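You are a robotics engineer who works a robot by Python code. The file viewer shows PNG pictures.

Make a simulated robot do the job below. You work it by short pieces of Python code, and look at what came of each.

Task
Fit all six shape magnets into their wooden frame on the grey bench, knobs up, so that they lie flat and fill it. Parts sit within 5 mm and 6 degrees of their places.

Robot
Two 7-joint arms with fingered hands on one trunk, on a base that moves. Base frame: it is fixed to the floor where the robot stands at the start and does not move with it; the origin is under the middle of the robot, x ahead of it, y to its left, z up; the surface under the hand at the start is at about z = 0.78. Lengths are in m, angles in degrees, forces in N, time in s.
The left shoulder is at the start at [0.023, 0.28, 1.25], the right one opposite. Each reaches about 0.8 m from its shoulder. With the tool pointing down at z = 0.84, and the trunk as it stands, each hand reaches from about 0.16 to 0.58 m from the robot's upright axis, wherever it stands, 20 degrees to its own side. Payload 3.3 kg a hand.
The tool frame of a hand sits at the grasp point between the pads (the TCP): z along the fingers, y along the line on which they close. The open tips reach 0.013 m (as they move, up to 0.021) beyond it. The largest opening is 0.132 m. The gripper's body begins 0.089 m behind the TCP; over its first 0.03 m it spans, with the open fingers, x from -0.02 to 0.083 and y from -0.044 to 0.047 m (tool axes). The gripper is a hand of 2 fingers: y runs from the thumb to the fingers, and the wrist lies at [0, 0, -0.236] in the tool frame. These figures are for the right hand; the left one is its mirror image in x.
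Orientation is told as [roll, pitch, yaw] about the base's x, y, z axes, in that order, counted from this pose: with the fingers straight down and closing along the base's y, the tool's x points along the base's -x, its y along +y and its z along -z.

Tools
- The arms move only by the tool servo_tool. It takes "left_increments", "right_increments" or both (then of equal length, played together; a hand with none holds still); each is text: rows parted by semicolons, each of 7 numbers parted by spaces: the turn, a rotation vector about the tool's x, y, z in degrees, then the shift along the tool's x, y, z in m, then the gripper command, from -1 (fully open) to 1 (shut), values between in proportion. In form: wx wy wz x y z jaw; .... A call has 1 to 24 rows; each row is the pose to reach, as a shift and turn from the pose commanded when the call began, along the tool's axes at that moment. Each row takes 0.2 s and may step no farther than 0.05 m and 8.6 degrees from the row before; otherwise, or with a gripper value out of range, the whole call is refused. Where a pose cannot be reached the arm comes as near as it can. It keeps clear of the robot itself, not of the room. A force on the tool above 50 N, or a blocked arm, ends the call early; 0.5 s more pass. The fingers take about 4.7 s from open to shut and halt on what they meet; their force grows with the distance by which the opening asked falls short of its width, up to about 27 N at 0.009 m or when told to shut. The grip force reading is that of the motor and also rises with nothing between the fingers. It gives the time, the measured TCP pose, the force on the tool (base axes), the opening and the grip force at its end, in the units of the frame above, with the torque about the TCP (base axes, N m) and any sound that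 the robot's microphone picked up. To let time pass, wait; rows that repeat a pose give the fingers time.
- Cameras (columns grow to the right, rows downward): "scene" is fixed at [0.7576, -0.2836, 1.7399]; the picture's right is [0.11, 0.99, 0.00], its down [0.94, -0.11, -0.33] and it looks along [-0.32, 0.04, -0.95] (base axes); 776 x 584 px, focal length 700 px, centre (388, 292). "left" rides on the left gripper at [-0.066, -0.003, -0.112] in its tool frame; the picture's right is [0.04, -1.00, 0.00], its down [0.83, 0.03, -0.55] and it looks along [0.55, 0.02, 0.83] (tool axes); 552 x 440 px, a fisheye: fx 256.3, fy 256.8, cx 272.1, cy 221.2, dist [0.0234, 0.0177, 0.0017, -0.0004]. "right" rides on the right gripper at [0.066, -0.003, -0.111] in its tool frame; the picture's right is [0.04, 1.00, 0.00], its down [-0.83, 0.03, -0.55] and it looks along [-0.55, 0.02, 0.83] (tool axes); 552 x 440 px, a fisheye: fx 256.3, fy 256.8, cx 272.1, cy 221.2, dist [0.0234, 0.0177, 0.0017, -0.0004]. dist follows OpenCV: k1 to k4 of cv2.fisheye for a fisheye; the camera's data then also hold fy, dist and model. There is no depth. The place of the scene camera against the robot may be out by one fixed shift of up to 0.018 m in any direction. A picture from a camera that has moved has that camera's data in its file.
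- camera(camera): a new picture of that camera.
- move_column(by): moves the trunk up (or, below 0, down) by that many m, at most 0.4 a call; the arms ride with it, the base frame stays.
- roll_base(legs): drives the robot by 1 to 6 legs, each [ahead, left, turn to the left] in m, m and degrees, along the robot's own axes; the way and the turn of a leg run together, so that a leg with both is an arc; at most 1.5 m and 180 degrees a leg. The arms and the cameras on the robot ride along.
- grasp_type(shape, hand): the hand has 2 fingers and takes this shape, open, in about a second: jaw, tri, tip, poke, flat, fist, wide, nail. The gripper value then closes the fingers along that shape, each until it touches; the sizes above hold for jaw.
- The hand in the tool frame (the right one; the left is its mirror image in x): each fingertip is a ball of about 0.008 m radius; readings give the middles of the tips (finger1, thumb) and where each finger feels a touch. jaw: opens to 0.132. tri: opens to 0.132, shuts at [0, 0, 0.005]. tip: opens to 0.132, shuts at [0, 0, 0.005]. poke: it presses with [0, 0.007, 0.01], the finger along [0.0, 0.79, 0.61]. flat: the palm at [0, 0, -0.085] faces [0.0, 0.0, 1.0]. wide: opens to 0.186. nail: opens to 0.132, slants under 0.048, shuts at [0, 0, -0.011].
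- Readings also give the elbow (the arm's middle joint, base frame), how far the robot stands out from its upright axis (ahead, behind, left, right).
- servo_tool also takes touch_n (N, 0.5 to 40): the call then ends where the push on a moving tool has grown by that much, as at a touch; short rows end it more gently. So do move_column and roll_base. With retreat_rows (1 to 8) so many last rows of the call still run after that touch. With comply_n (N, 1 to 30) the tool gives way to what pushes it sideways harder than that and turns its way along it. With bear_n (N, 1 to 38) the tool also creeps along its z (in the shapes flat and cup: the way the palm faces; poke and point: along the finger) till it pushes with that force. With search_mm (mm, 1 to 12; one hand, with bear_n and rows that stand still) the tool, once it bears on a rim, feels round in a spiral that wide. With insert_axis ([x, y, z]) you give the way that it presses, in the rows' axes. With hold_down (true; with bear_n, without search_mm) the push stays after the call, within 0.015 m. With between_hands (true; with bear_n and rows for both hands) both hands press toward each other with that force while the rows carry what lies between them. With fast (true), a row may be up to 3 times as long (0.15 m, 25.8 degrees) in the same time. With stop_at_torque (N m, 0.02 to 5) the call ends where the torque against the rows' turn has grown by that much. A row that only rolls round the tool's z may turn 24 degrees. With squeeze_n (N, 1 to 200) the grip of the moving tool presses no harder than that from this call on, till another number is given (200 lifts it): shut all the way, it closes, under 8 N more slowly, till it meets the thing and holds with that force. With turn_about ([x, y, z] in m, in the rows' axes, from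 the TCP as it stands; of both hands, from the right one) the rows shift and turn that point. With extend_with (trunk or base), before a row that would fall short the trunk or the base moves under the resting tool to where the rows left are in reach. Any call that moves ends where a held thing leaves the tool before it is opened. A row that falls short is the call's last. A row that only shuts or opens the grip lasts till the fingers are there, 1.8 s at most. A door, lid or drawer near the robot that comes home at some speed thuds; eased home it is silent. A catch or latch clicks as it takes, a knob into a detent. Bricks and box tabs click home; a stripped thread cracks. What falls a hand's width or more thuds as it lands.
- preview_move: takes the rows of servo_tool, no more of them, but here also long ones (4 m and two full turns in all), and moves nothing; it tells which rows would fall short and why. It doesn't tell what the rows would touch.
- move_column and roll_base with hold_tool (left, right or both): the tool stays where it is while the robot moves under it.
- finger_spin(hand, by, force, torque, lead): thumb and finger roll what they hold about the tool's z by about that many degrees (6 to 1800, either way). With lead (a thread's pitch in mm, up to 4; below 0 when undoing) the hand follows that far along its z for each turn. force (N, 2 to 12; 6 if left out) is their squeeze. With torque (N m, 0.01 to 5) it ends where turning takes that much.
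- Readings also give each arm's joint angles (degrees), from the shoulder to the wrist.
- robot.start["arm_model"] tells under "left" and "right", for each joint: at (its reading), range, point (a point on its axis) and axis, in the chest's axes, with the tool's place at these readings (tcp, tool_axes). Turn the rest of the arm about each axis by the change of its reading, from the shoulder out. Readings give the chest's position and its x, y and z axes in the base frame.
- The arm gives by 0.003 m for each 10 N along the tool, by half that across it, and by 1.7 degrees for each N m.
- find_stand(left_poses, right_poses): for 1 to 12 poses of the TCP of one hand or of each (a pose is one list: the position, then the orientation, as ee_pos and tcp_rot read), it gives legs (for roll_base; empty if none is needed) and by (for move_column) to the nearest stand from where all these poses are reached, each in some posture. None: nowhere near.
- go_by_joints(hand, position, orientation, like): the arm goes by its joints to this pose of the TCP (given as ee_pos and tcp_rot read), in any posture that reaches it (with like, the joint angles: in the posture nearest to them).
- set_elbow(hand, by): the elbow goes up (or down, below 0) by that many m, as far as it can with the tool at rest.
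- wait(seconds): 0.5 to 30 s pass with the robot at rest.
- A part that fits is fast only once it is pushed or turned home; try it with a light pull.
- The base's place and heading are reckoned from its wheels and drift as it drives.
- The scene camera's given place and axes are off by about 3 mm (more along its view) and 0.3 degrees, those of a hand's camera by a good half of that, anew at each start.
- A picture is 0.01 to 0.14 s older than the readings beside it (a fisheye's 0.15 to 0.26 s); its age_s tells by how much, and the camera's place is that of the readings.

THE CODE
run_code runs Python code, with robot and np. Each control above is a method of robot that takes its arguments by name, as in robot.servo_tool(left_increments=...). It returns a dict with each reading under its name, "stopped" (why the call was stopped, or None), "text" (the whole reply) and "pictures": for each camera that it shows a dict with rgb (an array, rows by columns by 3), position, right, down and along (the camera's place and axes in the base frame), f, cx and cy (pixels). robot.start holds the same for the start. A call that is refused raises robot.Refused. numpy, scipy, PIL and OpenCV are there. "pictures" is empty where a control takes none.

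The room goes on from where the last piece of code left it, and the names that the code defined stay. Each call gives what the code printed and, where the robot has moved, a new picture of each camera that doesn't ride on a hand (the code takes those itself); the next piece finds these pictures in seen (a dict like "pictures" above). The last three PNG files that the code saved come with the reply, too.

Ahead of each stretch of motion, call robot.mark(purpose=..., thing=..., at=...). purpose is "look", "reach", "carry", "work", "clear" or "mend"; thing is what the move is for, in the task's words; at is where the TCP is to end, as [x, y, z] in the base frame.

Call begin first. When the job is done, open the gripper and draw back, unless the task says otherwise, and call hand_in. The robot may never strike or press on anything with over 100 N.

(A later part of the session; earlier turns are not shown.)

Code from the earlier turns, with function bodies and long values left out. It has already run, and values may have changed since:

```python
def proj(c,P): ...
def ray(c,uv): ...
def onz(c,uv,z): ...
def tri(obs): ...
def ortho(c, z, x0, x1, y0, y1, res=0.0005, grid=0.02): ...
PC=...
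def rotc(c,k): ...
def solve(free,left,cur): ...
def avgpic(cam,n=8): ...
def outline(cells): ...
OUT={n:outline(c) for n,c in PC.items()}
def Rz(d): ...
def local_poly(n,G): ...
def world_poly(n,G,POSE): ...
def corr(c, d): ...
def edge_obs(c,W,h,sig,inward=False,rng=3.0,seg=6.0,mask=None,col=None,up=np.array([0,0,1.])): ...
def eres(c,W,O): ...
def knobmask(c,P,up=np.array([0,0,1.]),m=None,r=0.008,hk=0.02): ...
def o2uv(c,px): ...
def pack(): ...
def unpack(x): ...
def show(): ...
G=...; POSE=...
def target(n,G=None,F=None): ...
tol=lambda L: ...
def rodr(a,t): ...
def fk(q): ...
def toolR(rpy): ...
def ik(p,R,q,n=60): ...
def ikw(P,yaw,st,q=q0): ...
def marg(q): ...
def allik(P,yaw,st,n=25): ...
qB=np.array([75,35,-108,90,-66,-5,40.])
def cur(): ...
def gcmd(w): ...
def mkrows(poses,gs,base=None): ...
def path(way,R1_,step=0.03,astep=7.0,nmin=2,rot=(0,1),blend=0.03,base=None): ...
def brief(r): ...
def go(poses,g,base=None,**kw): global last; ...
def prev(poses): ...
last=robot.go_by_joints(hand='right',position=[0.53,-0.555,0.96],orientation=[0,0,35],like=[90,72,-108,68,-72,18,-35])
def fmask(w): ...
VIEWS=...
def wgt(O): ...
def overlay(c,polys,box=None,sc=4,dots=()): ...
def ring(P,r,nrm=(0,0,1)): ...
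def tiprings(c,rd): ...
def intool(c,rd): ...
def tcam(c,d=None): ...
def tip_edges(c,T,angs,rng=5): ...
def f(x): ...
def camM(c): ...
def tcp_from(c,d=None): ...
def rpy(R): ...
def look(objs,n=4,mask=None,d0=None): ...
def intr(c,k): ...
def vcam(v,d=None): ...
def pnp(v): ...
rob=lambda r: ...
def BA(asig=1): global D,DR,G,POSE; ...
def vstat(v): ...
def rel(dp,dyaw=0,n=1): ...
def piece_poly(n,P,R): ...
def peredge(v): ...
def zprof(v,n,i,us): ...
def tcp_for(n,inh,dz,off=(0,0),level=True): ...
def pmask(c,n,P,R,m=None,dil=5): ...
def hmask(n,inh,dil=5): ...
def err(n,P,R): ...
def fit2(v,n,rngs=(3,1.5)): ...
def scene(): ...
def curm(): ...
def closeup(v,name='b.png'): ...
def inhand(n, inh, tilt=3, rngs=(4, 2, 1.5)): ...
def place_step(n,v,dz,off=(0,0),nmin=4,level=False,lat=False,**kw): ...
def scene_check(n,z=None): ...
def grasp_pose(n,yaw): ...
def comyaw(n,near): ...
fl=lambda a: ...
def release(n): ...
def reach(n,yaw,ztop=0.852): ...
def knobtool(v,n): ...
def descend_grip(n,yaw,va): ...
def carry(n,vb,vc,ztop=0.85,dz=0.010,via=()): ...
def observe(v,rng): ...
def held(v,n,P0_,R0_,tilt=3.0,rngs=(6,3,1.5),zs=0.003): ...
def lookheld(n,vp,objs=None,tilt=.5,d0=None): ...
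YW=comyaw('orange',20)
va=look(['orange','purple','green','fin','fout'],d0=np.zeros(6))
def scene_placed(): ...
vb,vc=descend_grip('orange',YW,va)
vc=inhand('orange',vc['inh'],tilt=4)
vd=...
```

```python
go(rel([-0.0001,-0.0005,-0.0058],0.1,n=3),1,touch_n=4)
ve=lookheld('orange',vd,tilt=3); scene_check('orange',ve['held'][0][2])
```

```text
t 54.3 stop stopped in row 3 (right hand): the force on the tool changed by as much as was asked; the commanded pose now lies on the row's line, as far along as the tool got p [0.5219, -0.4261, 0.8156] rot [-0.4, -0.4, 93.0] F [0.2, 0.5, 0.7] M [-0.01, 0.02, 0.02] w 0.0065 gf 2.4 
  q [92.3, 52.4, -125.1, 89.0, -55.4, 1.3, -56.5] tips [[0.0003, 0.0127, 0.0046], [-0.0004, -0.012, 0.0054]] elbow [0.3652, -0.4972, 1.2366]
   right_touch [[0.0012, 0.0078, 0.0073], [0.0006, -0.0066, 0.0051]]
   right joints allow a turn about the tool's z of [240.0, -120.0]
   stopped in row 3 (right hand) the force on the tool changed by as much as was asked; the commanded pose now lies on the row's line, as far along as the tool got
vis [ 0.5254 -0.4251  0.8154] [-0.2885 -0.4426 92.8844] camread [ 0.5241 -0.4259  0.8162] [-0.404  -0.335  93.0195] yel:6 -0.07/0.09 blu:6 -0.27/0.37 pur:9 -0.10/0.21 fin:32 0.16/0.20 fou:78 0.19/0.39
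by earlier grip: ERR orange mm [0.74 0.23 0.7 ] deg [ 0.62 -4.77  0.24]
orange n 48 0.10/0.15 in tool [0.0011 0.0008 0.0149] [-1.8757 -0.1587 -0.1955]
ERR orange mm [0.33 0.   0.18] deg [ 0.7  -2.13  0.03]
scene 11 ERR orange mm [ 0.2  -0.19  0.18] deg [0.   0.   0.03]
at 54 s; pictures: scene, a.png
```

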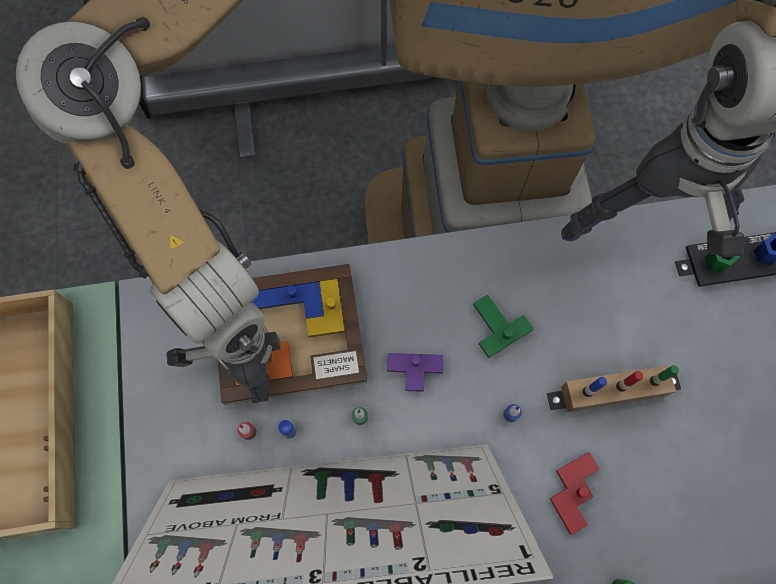

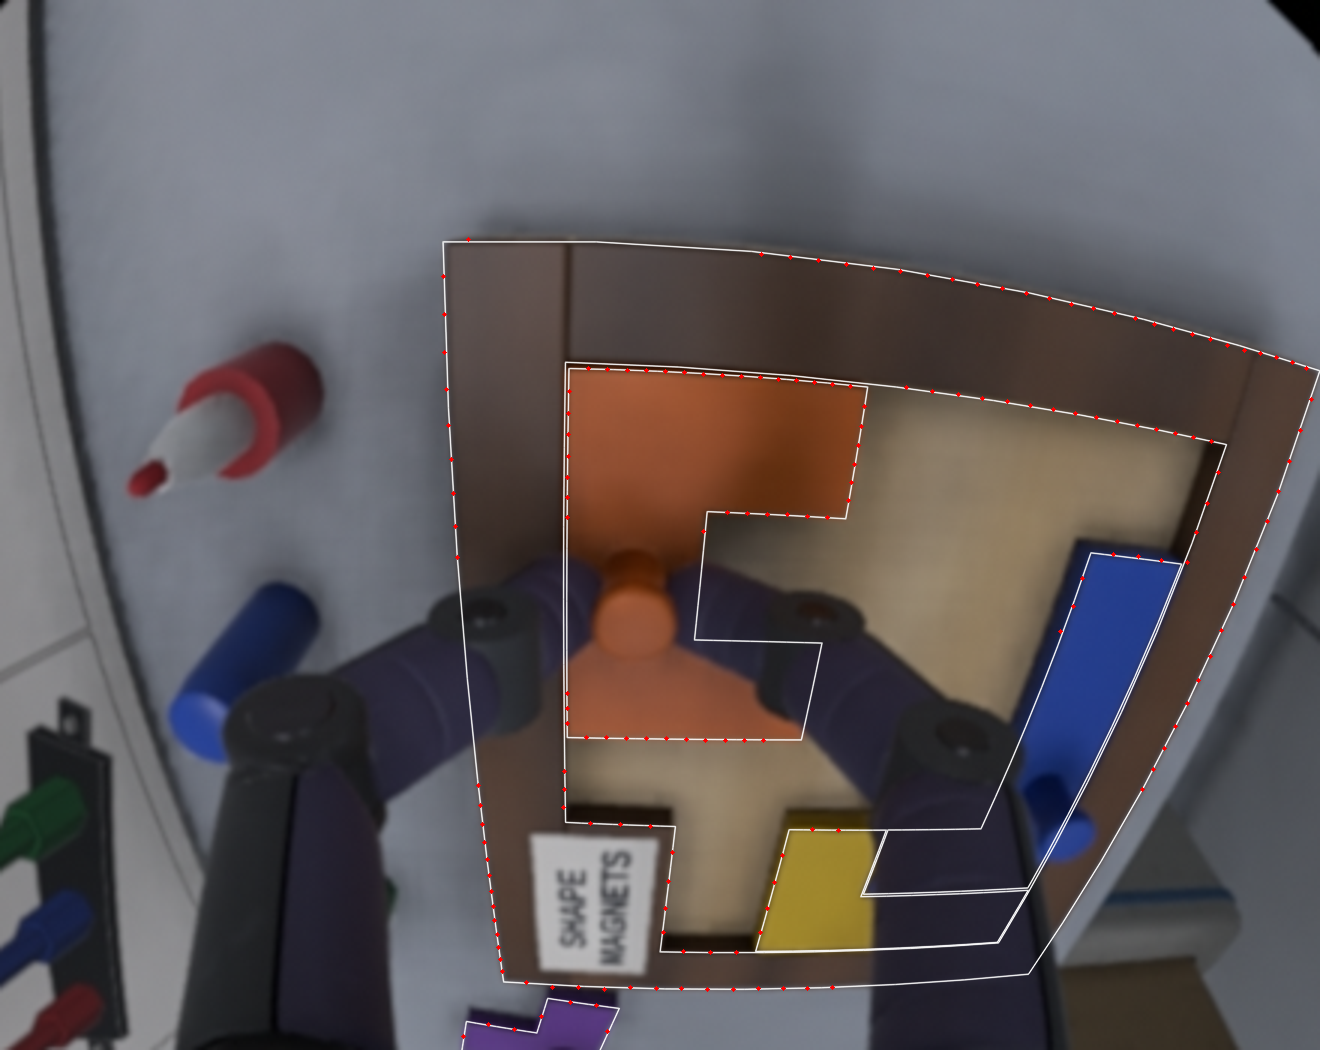

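```python
release('orange')
YW=comyaw('purple',80); print(YW); reach('purple',YW)
POSE['orange']=[*ve['held'][0][:2],target('orange')[2],G['zf']]
va=look(['purple','green','fin','fout','yellow'],d0=np.zeros(6)); knobtool(va,'purple')
overlay(vcam(va),[world_poly(n,G,POSE) for n in OUT],None,2).save('a.png')
tp=target('purple')
prev([(np.array(p),toolR([0,0,y])) for p,y in [([.53,-.22,.80],YW),([.53,-.22,.85],YW),([*tp[:2],.85],182.6),([*tp[:2],.81],182.6)]])
vs=scene_placed()
```

```text
t 55.4 stop None p [0.5221, -0.426, 0.8148] rot [-0.4, -0.4, 93.0] F [-0.2, -0.5, 1.0] M [0.0, 0.02, 0.03] w 0.024 gf 0.0 
  q [92.3, 52.5, -125.1, 89.3, -55.4, 1.2, -56.4] tips [[0.0007, 0.0199, 0.0048], [0.0002, -0.0208, 0.0049]] elbow [0.3652, -0.4972, 1.2366]
   left_mean force [0.41, 0.06, 0.03]
   right_mean force [0.18, -0.06, 0.25]
   right joints allow a turn about the tool's z of [240.0, -120.0]
81.73668046153921
t 57.7 stop None p [0.5301, -0.2182, 0.8254] rot [0.3, 0.0, 81.5] F [0.4, 0.8, 0.8] M [-0.01, 0.01, -0.01] w 0.0245 gf 0.0 
  q [87.1, 24.0, -114.2, 92.1, -64.4, -4.2, -14.0] tips [[0.0007, 0.0199, 0.0048], [-0.001, -0.0208, 0.0041]] elbow [0.4446, -0.3772, 1.2173]
   right joints allow a turn about the tool's z of [190.0, -170.0]
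vis [ 0.5329 -0.2164  0.8265] [ 0.7322  0.0808 81.5109] camread [ 0.531  -0.2168  0.8247] [ 0.3874 -0.1163 81.6996] pur:25 0.13/0.33 gre:12 -0.13/0.20 fin:6 -0.27/0.52 fou:21 0.15/0.44
knob base in tool [0.0029 0.0001 0.0386]
4 every row is in reach
right fingertips at the last pose, as now bent (base frame): [[0.45, -0.476, 0.804], [0.448, -0.435, 0.804]]
yellow [ 0.4412 -0.3253 92.2988  0.8003] change [ 0.      0.0001 -0.1012  0.    ] yel:5 0.00/0.01
ERR yellow mm [-0.41  0.63  0.  ] deg [ 0.    0.   -0.34]
blue [  0.4183  -0.3785 -87.8475   0.8003] change [ 0.0003 -0.     -0.2975  0.    ] blu:6 0.00/0.05
ERR blue mm [0.2  0.52 0.  ] deg [ 0.    0.   -0.48]
orange [ 0.5241 -0.4259 93.4312  0.8003] change [-0.0007  0.0003  0.7967  0.    ] ora:7 -0.05/0.07
ERR orange mm [-0.32  0.3   0.  ] deg [0.  0.  0.8]
frame [ 0.4706 -0.3896  2.6641] change [-0.0001  0.      0.0296] fin:16 -0.02/0.13 fou:50 0.11/0.30
at 58 s; pictures: scene, a.png
```

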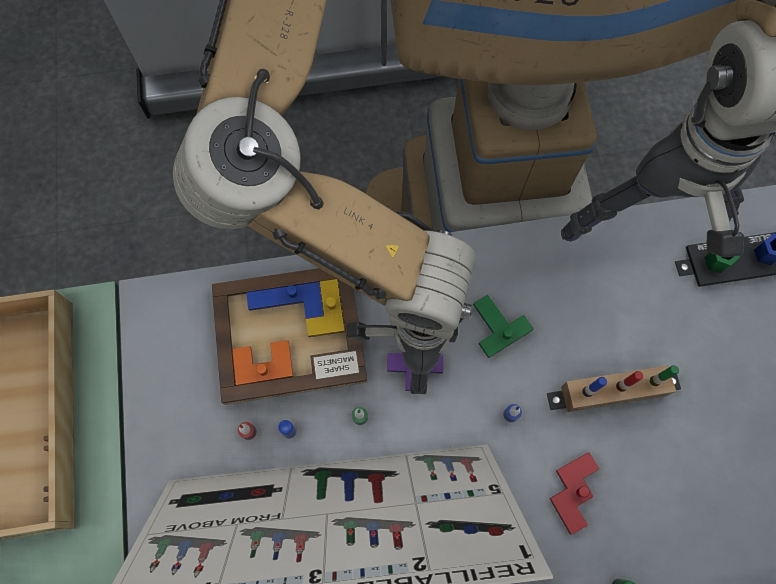

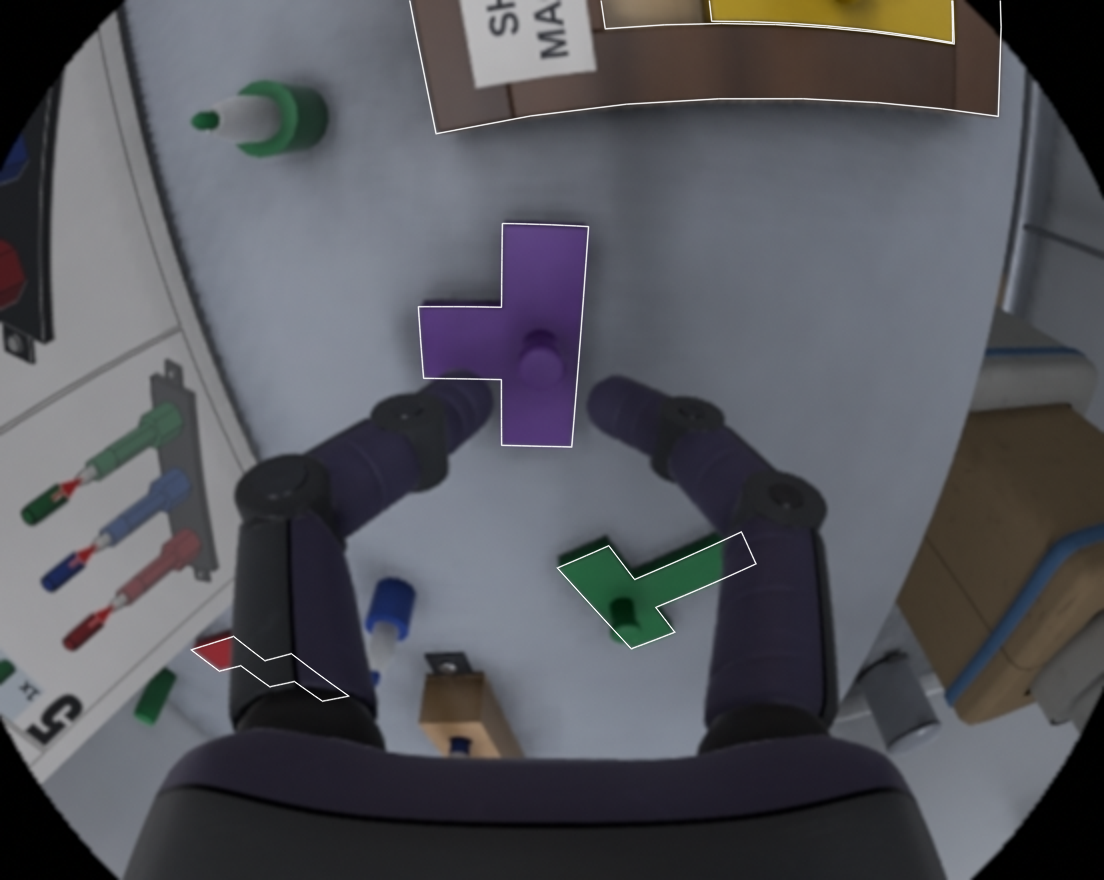

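```python
POSE['orange']=[0.5243,-0.4260,93.0,G['zf']]; POSE['blue']=[0.4182,-0.3785,-87.75,G['zf']]
ZG=0.0157
vb,vc=descend_grip('purple',YW,va)
```

```text
t 58.8 stop None p [0.5309, -0.2205, 0.8] rot [-0.5, -0.1, 81.7] F [0.0, -0.7, 2.3] M [-0.01, -0.06, 0.0] w 0.0246 gf 0.1 
  q [84.2, 23.7, -115.3, 90.1, -61.7, -6.7, -15.8] tips [[0.0007, 0.0199, 0.0048], [-0.0007, -0.0197, 0.0042]] elbow [0.4432, -0.3748, 1.2044]
   right_touch [None, [0.001, -0.0224, 0.0142]]
   right joints allow a turn about the tool's z of [200.0, -170.0]
vis [ 0.533  -0.2181  0.8052] [ 0.2124  0.215  81.5137] camread [ 0.531  -0.2189  0.802 ] [-0.4237 -0.0833 81.7531] pur:32 0.04/0.37 gre:11 0.15/0.08 fin:5 -0.28/0.23 fou:18 0.03/0.36
purple n 41 -0.08/0.33 in tool [0.0009 0.0008 0.0176] [  0.2337  -0.1875 -89.785 ]
at 59 s; pictures: scene, b.png
```

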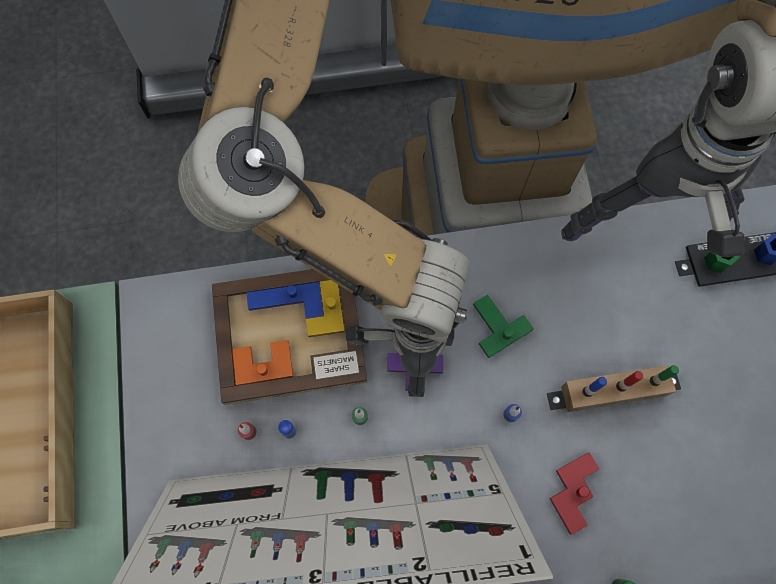

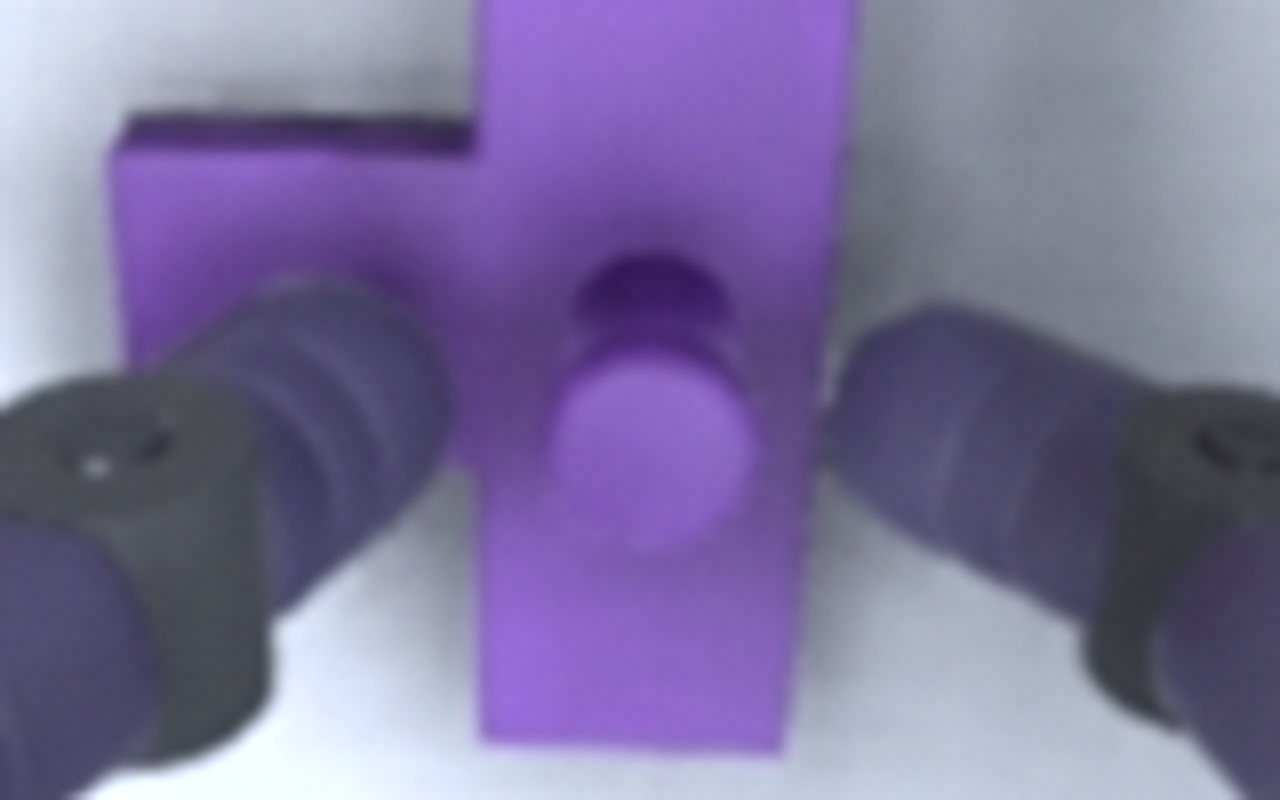

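```python
go(rel([0,0,0.001])*2,[gcmd(0.024),1],squeeze_n=4)
vb['inh']=(np.array([0.0008,0.0005,0.015]),vb['inh'][1])
vc=inhand('purple',vb['inh'],tilt=1); closeup(vc)
vb=look(['green','fin','fout','purple'],d0=va['d'])
```

```text
t 60.1 stop None p [0.5298, -0.2197, 0.8024] rot [-0.4, -0.1, 81.7] F [0.5, 0.5, 2.2] M [0.0, 0.01, -0.04] w 0.0089 gf 3.5 
  q [84.3, 23.8, -115.3, 90.3, -61.8, -6.7, -15.7] tips [[0.0, 0.0149, 0.006], [-0.0005, -0.0106, 0.0054]] elbow [0.4425, -0.3773, 1.2062]
   right_touch [[0.0017, 0.0137, 0.0143], [0.0011, -0.0079, 0.0074]]
   right joints allow a turn about the tool's z of [200.0, -170.0]
purple n 41 -0.08/0.28 in tool [0.0008 0.0027 0.015 ] [ -0.0015   0.9608 -89.7302]
vis [ 0.5338 -0.219   0.8014] [-2.9989 -2.3618 81.5301] camread [ 0.5313 -0.2198  0.802 ] [-0.4355 -0.1701 81.6842] gre:6 -0.15/0.51 fou:17 -0.15/0.45 pur:30 -0.00/0.49
at 60 s; pictures: scene, b.png
```

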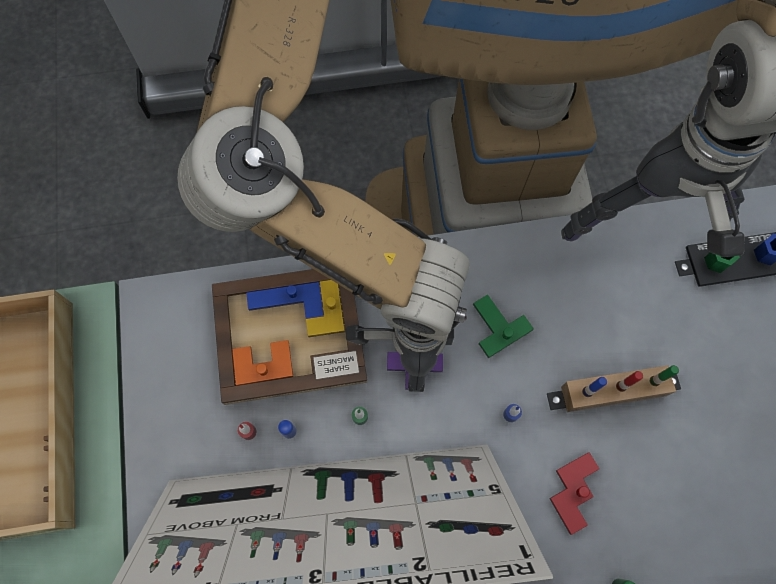

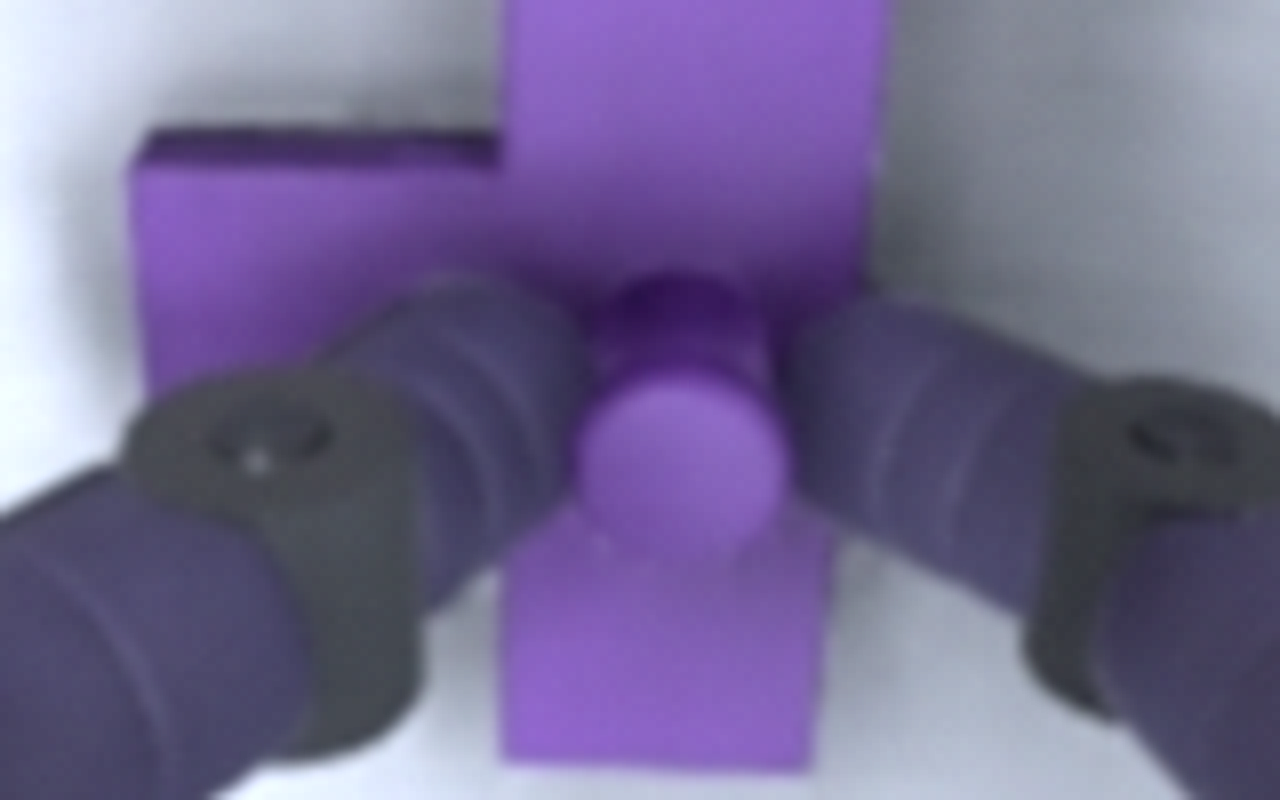

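```python
OFF=np.array([0.002,0.0005,0.001])
def carry(n,vc,ztop=0.85,dz=0.010,via=()):
    p1,R1_=tcp_for(n,vc['inh'],dz,level=False); b=curm()
    robot.mark(purpose='carry',thing=n+' shape magnet',at=fl(p1-[0,0,dz]))
    pp=path([[*b[0][:2],ztop],*via,[*p1[:2],ztop],p1],R1_,base=b,rot=(0.12,0.92),step=0.024,astep=8,blend=0.018)
    go(pp+pp[-1:]*(len(pp)<24),1,base=b)
    return last['stopped'] is None
if carry('purple',vc):
    vd=lookheld('purple',vc,tilt=2); scene_check('purple',vd['held'][0][2])
```

```text
t 64.1 stop None p [0.4456, -0.4548, 0.8241] rot [0.0, 0.2, -177.5] F [1.0, 0.8, -0.1] M [-0.05, -0.03, -0.01] w 0.0084 gf 3.6 
  q [94.4, 68.8, -124.2, 106.2, -59.7, -7.3, -147.6] tips [[-0.0002, 0.0138, 0.005], [-0.0005, -0.0106, 0.0054]] elbow [0.2945, -0.5434, 1.2385]
   right_touch [[0.0005, 0.0078, 0.006], [0.0, -0.0061, 0.0052]]
   right joints allow a turn about the tool's z of [320.0, -20.0]
vis [ 0.4473 -0.4534  0.828 ] [   0.046    -0.0578 -177.5336] camread [ 0.4457 -0.4548  0.8253] [   0.0857    0.0932 -177.5239] yel:10 -0.05/0.11 blu:7 -0.09/0.22 ora:28 0.25/0.42 fin:20 0.01/0.84 fou:63 0.01/0.20
by earlier grip: ERR purple mm [ 0.52 -0.37 12.59] deg [-1.01  0.01  0.1 ]
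purple n 41 0.07/0.27 in tool [0.0006 0.0018 0.0151] [  0.6445  -0.2972 -89.6361]
ERR purple mm [ 0.32  0.54 12.51] deg [0.22 0.71 0.2 ]
scene 8 ERR purple mm [ 1.27  1.26 12.51] deg [0.   0.   0.09]
at 64 s; pictures: scene, a.png
```

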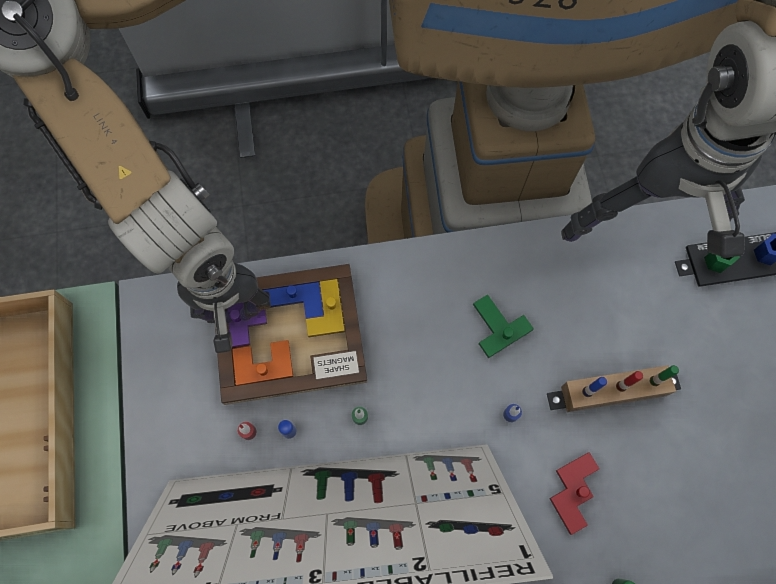

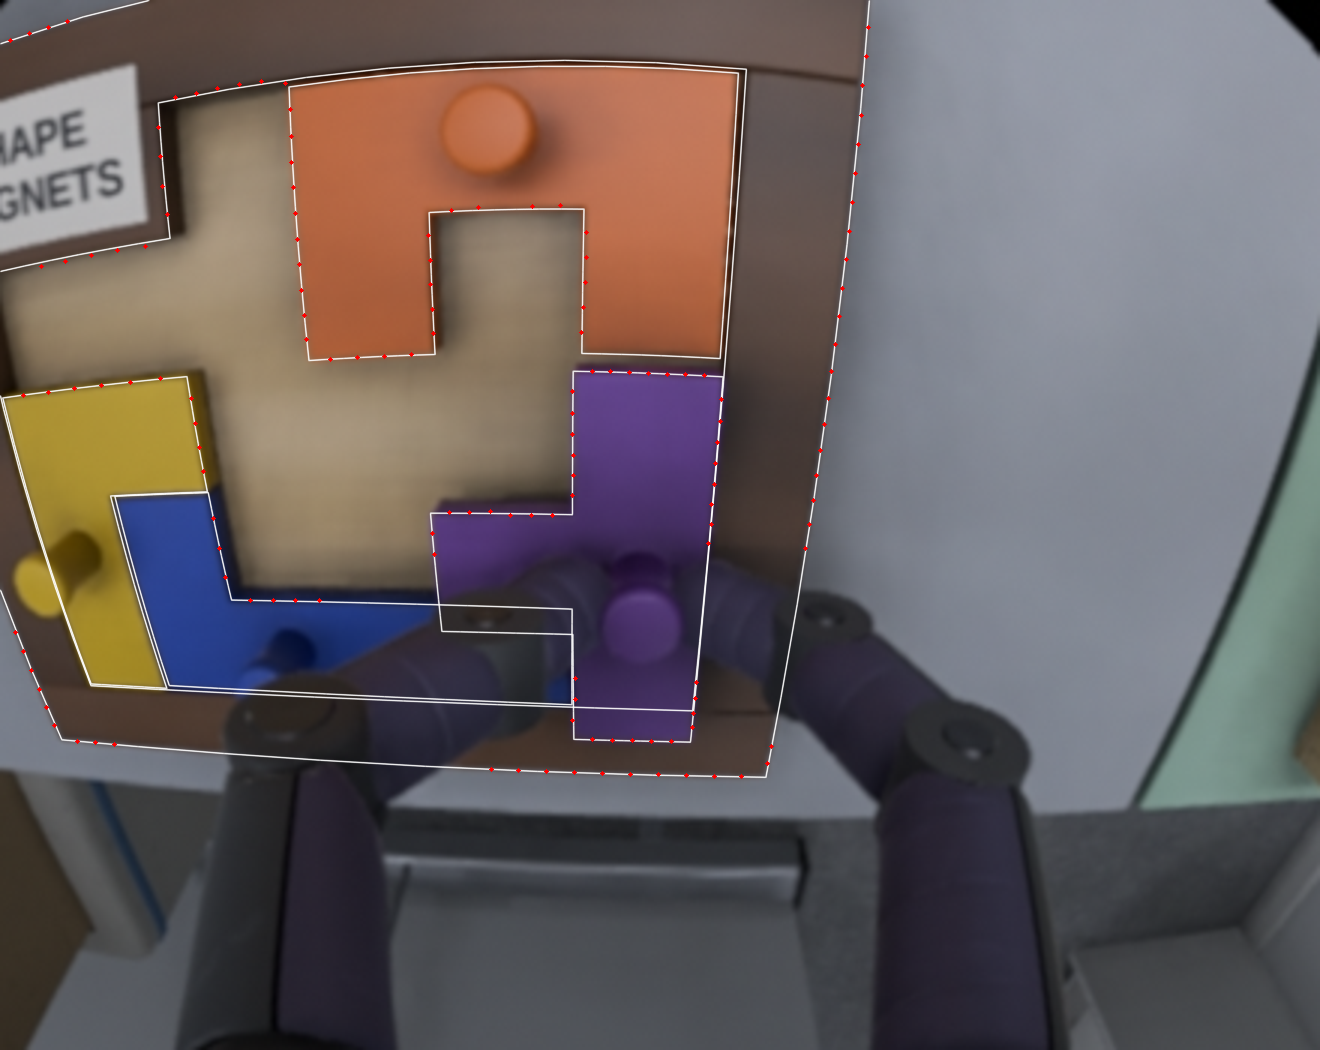

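```python
def nudge(dp,dyaw=0,n=2,**kw):
    pp=rel(Rz(POSE['frame'][2])@np.array(dp),dyaw,n); go(pp+pp[-1:],1,**kw)
nudge([-0.0005,-0.0007,-0.004],-0.15)
ve=lookheld('purple',vd,tilt=1); scene_check('purple',ve['held'][0][2])
w=dict(ve); x=fit2(w,'orange',(2,1.5)); err('orange',np.r_[x[:2],G['zf']],Rz(x[2]))
```

```text
t 65.0 stop None p [0.4453, -0.4557, 0.8197] rot [0.0, 0.3, -177.6] F [-0.1, 0.5, -0.8] M [0.0, -0.01, -0.01] w 0.0084 gf 4.0 
  q [93.5, 68.5, -124.4, 105.5, -58.6, -7.5, -148.1] tips [[-0.0002, 0.0138, 0.005], [-0.0005, -0.0106, 0.0054]] elbow [0.2994, -0.5429, 1.2328]
   right_touch [[-0.0004, 0.0086, 0.0055], [-0.0002, -0.0066, 0.0054]]
   right joints allow a turn about the tool's z of [320.0, -20.0]
vis [ 0.4467 -0.4546  0.8208] [   0.0656    0.0592 -177.5794] camread [ 0.4454 -0.4547  0.8195] [  -0.0169    0.2103 -177.5061] yel:11 0.14/0.13 blu:7 -0.08/0.18 ora:28 0.18/0.41 fin:17 0.24/0.46 fou:61 0.03/0.21
by earlier grip: ERR purple mm [-0.32 -0.64  5.37] deg [0.2  0.6  0.15]
purple n 41 0.00/0.23 in tool [0.0007 0.0018 0.0152] [  0.7675  -0.2255 -89.641 ]
ERR purple mm [-0.26 -0.65  5.29] deg [0.13 0.72 0.15]
scene 12 ERR purple mm [0.75 0.   5.29] deg [0.   0.   1.27]
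orange [ 0.5245 -0.4259 93.3983  0.8003] change [0.0002 0.0001 0.3983 0.    ] ora:29 0.14/0.35
ERR orange mm [0.1  0.33 0.  ] deg [0.   0.   0.76]
at 65 s; pictures: scene, a.png
```

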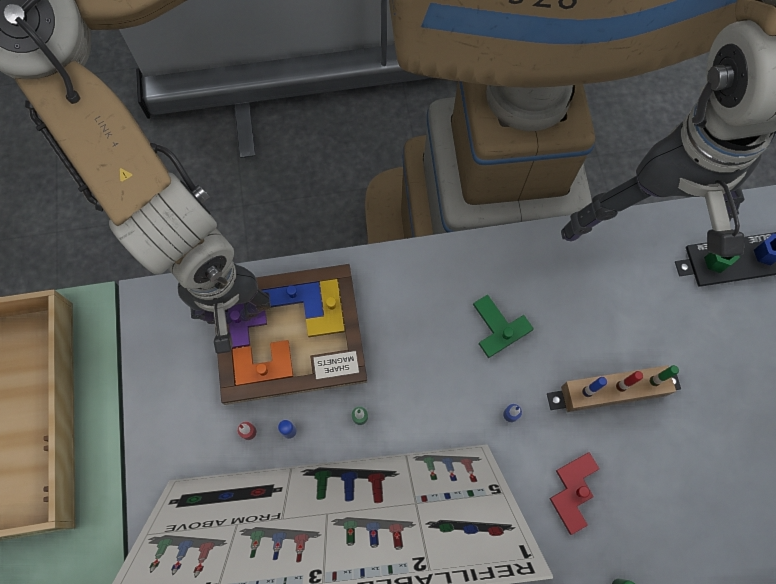

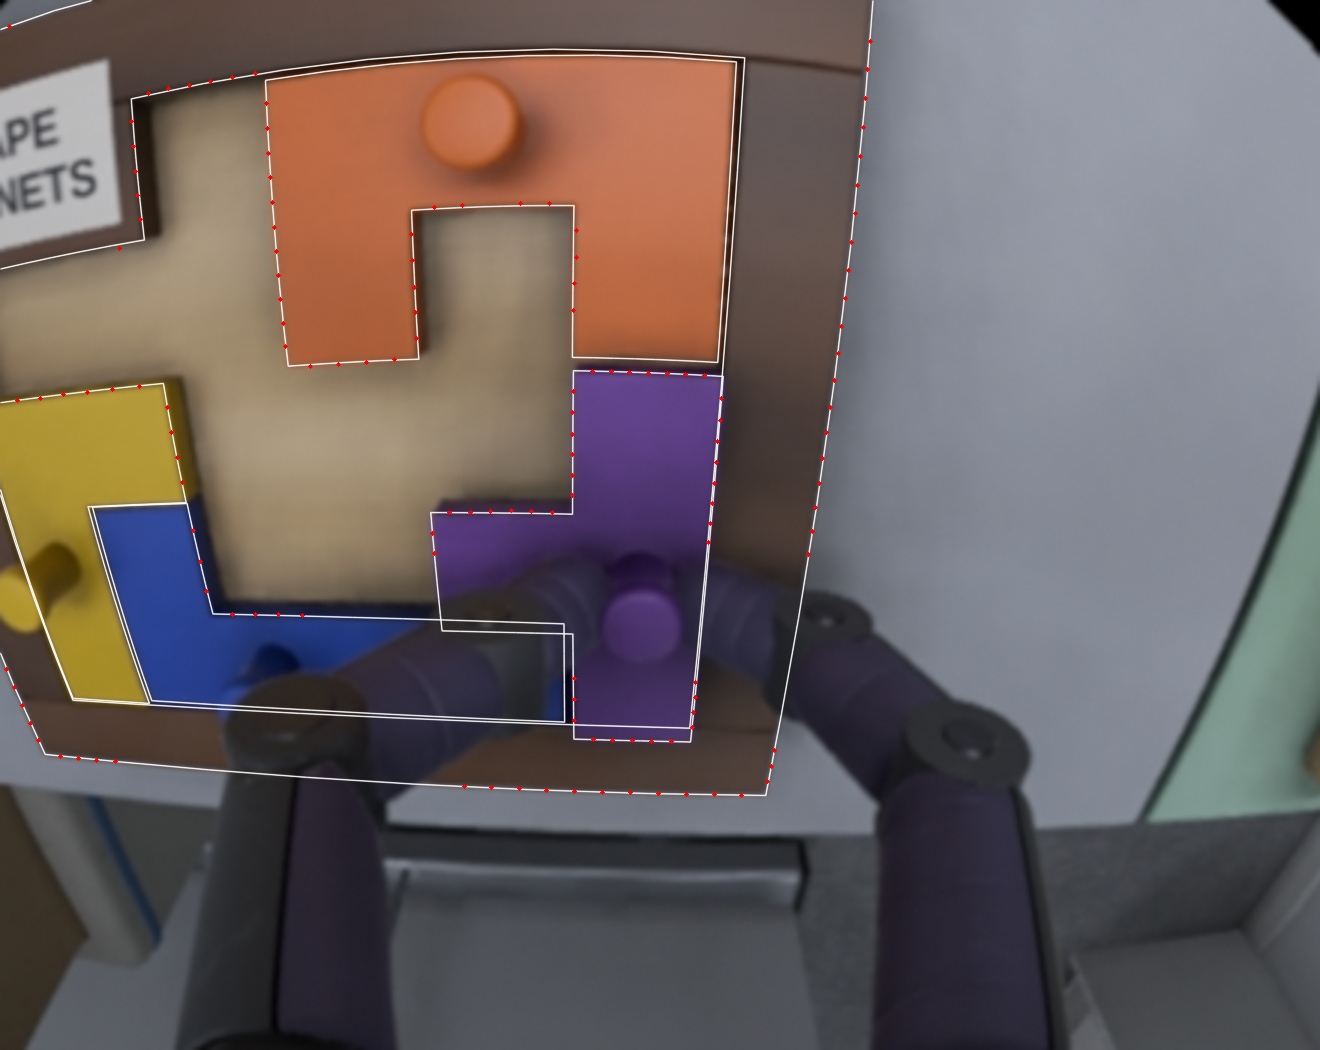

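```python
POSE['orange']=[0.5244,-0.4259,93.4,G['zf']]
nudge([0,0.0002,-0.0048],-0.1,n=3,touch_n=4)
vf=lookheld('purple',ve,tilt=1); scene_check('purple',vf['held'][0][2])
```

```text
t 66.0 stop None p [0.4454, -0.4548, 0.8151] rot [0.0, 0.2, -177.6] F [-0.4, 0.6, -1.4] M [-0.02, -0.02, 0.03] w 0.0084 gf 4.2 
  q [92.7, 68.2, -124.5, 105.1, -57.8, -7.8, -148.2] tips [[-0.0002, 0.0138, 0.005], [-0.0005, -0.0106, 0.0054]] elbow [0.2975, -0.5442, 1.2333]
   right_touch [[0.0009, 0.0077, 0.0059], [0.0006, -0.0057, 0.0054]]
   right joints allow a turn about the tool's z of [320.0, -20.0]
vis [ 0.4461 -0.454   0.8162] [   0.0528    0.0101 -177.5976] camread [ 0.4444 -0.4555  0.8153] [   0.0443    0.098  -177.427 ] yel:11 0.25/0.18 blu:7 -0.01/0.19 ora:30 0.09/0.25 fin:16 0.36/0.18 fou:60 0.02/0.15
by earlier grip: ERR purple mm [-0.85 -0.    0.67] deg [0.14 0.76 0.13]
purple n 41 0.12/0.32 in tool [0.0006 0.0017 0.0154] [  1.2468  -0.3579 -89.7436]
ERR purple mm [-0.88  0.12  0.5 ] deg [0.25 1.25 0.03]
scene 11 ERR purple mm [-0.19  0.07  0.5 ] deg [0.   0.   0.38]
at 66 s; pictures: scene, a.png
```

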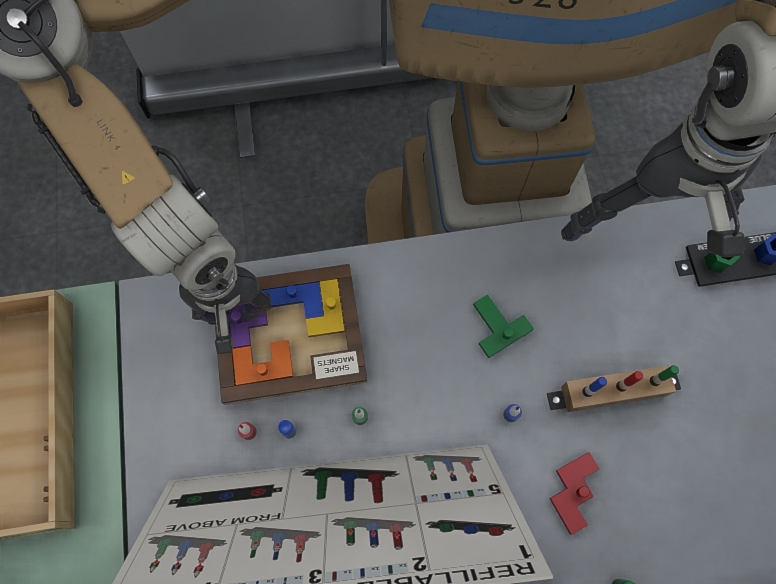

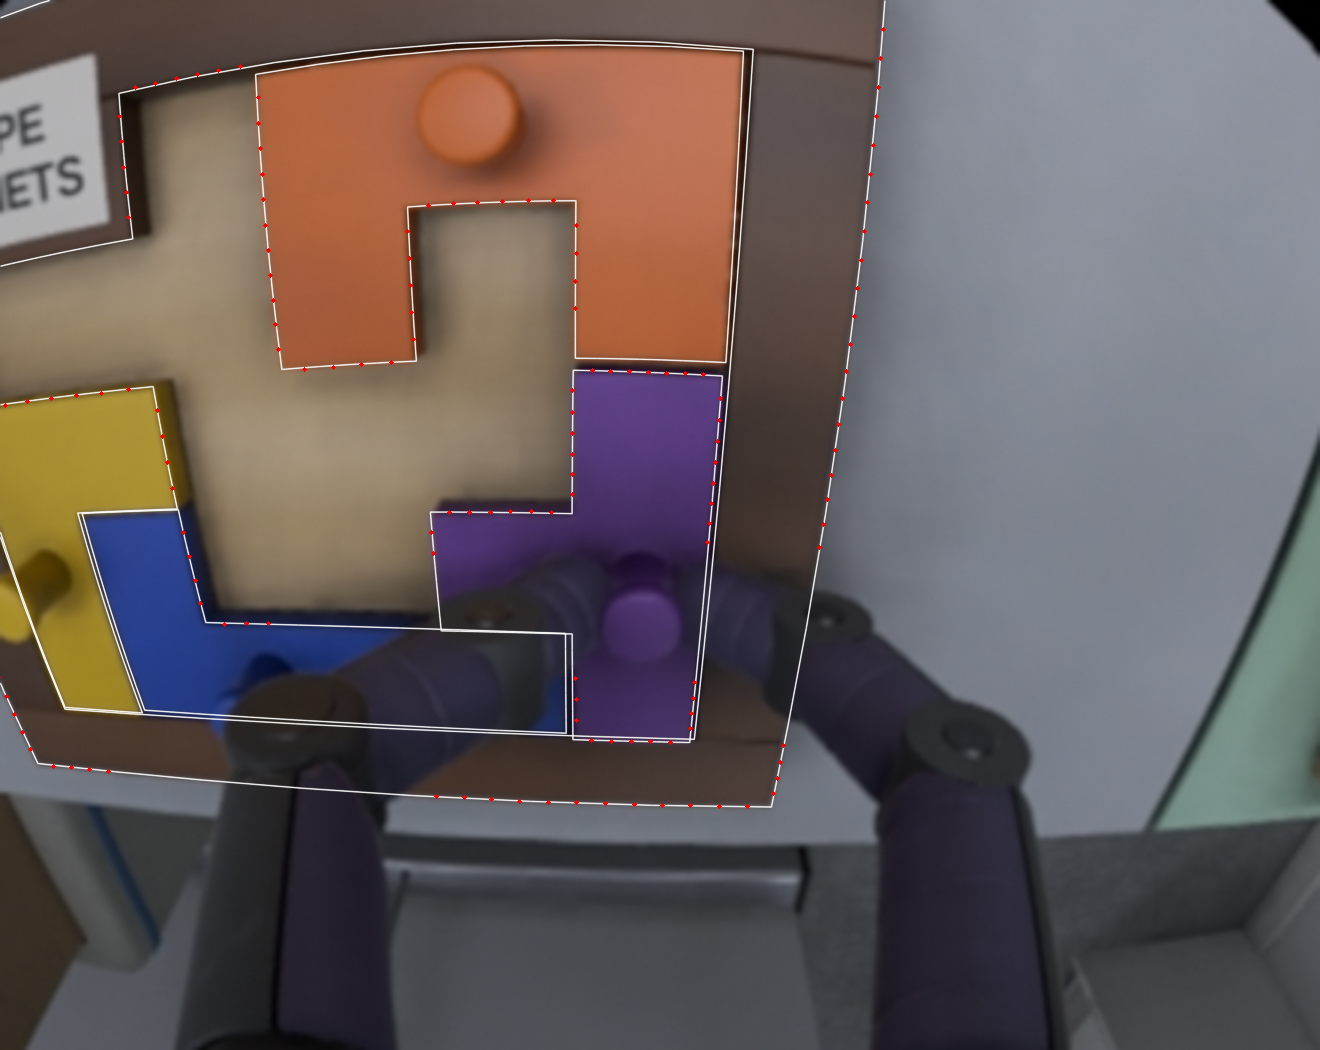

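```python
release('purple')
robot.mark(purpose='reach',thing='red shape magnet',at=[0.727,-0.028,0.803])
b=curm()
go(path([[*b[0][:2],0.865],[0.53,-0.29,0.93]],toolR([0,0,128]),base=b,rot=(0.12,1),step=0.035,astep=8,blend=0.025),gcmd(0.024),base=b)
POSE['purple']=[*(vf['held'][0][:2]+[0.0003,0]),92.7,G['zf']]
Sc=vcam(VIEWS[0])
for uv in [(370+470/4,250+780/4),(370+730/4,250+1305/4)]:
    d=ray(Sc,uv); nrm=np.array([-0.866,0,0.5]); t=(np.array([0.656,0,0.785])-Sc['position'])@nrm/(d@nrm); print(Sc['position']+t*d)
for hd in (25,28,31):
    st=(0.150,-0.002,hd,0); q=qB
    for P,y in [([.727,-.028,.80],156),([.471,-.403,.815],137),([.508,-.088,.85],115),([.496,-.375,.85],2.6)]:
        q,e=ikw(P,y,st,q); print(hd,P,q.round(),'%.4f'%e)
```

```text
t 67.0 stop None p [0.4455, -0.4547, 0.8153] rot [0.0, 0.3, -177.6] F [0.2, 0.0, -0.3] M [0.01, 0.02, 0.02] w 0.0228 gf 0.0 
  q [92.7, 68.3, -124.5, 105.2, -57.8, -7.8, -148.2] tips [[0.0002, 0.0202, 0.0056], [0.0001, -0.0214, 0.005]] elbow [0.2989, -0.543, 1.2311]
   left_mean force [0.08, 0.11, -0.07]
   right_mean force [-0.24, 0.1, -0.12]
   right joints allow a turn about the tool's z of [320.0, -20.0]
t 69.5 stop None p [0.5282, -0.2911, 0.9275] rot [0.6, 0.1, 128.0] F [0.0, 0.6, 0.6] M [0.0, -0.02, 0.0] w 0.0228 gf 0.1 
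  q [106.4, 37.8, -116.6, 106.0, -70.9, 7.1, -61.7] tips [[0.0002, 0.0202, 0.0056], [0.0001, -0.0214, 0.005]] elbow [0.4076, -0.4422, 1.3009]
   right joints allow a turn about the tool's z of [230.0, -110.0]
[ 0.6534 -0.1363  0.7805]
[ 0.8044 -0.1367  1.042 ]
25 [0.727, -0.028, 0.8] [  79.    1. -140.   25.  -52.   38.  -89.] 0.0000
25 [0.471, -0.403, 0.815] [ 26. 100. -80. 123. -38. -17. -97.] 0.0000
25 [0.508, -0.088, 0.85] [  88.   33. -114.  120.  -68.  -14.   -5.] 0.0000
25 [0.496, -0.375, 0.85] [ 35.  99. -73. 127. -55. -15.  47.] 0.0000
28 [0.727, -0.028, 0.8] [  78.   10. -119.   29.  -63.   20. -101.] 0.0000
28 [0.471, -0.403, 0.815] [ 19. 104. -82. 124. -29. -17. -98.] 0.0000
28 [0.508, -0.088, 0.85] [  88.   36. -115.  124.  -69.  -15.   -2.] 0.0000
28 [0.496, -0.375, 0.85] [ 32. 104. -77. 129. -47. -15.  46.] 0.0000
31 [0.727, -0.028, 0.8] [  77.   20. -107.   41.  -67.    8. -100.] 0.0000
31 [0.471, -0.403, 0.815] [ 12. 107. -84. 125. -19. -17. -99.] 0.0000
31 [0.508, -0.088, 0.85] [  87.   40. -115.  127.  -70.  -17.    1.] 0.0000
31 [0.496, -0.375, 0.85] [ 31. 108. -82. 130. -40. -15.  44.] 0.0000
at 69 s; pictures: scene
```

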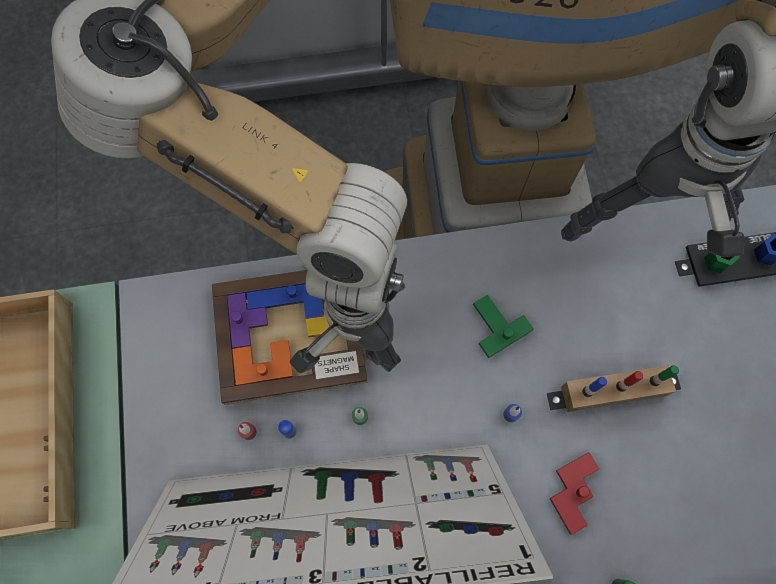

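```python
last=robot.roll_base(legs=[[0,0,30]]); brief(last); print(last['robot x, y, heading'],last['left_ee_pos'])
va=dict(c=avgpic('right',4),k='R',w=0.023,d=np.zeros(6),objs=['red'])
overlay(vcam(va),[world_poly(n,G,POSE) for n in OUT],None,2).save('a.png')
tr=target('red'); tg=target('green')
prev([(np.array(p),toolR([0,0,y])) for p,y in [([.725,-.028,.92],156),([.725,-.028,.80],156),([.725,-.028,.92],156),([.58,-.12,.92],150),([*tr[:2],.85],137),([*tr[:2],.812],137),([*tr[:2],.852],137),([.506,-.088,.852],115),([.506,-.088,.80],115),([.506,-.088,.85],115),([*tg[:2],.85],2.6),([*tg[:2],.812],2.6)]])
```

```text
t 71.4 stop None p [0.6239, -0.0578, 0.928] rot [0.4, 0.0, 158.6] F [-0.4, -0.2, -1.0] M [0.02, 0.02, 0.01] w 0.0228 gf 0.1 
  q [106.4, 37.9, -116.6, 106.0, -70.9, 7.1, -61.9] tips [[0.0002, 0.0202, 0.0056], [0.0001, -0.0214, 0.005]] elbow [0.5962, -0.2496, 1.2982]
[0.1518, 0.0027, 30.7] [0.4477, 0.1748, 1.1149]
12 every row is in reach
right fingertips at the last pose, as now bent (base frame): [[0.495, -0.355, 0.806], [0.497, -0.396, 0.807]]
at 71 s; pictures: scene, a.png
```

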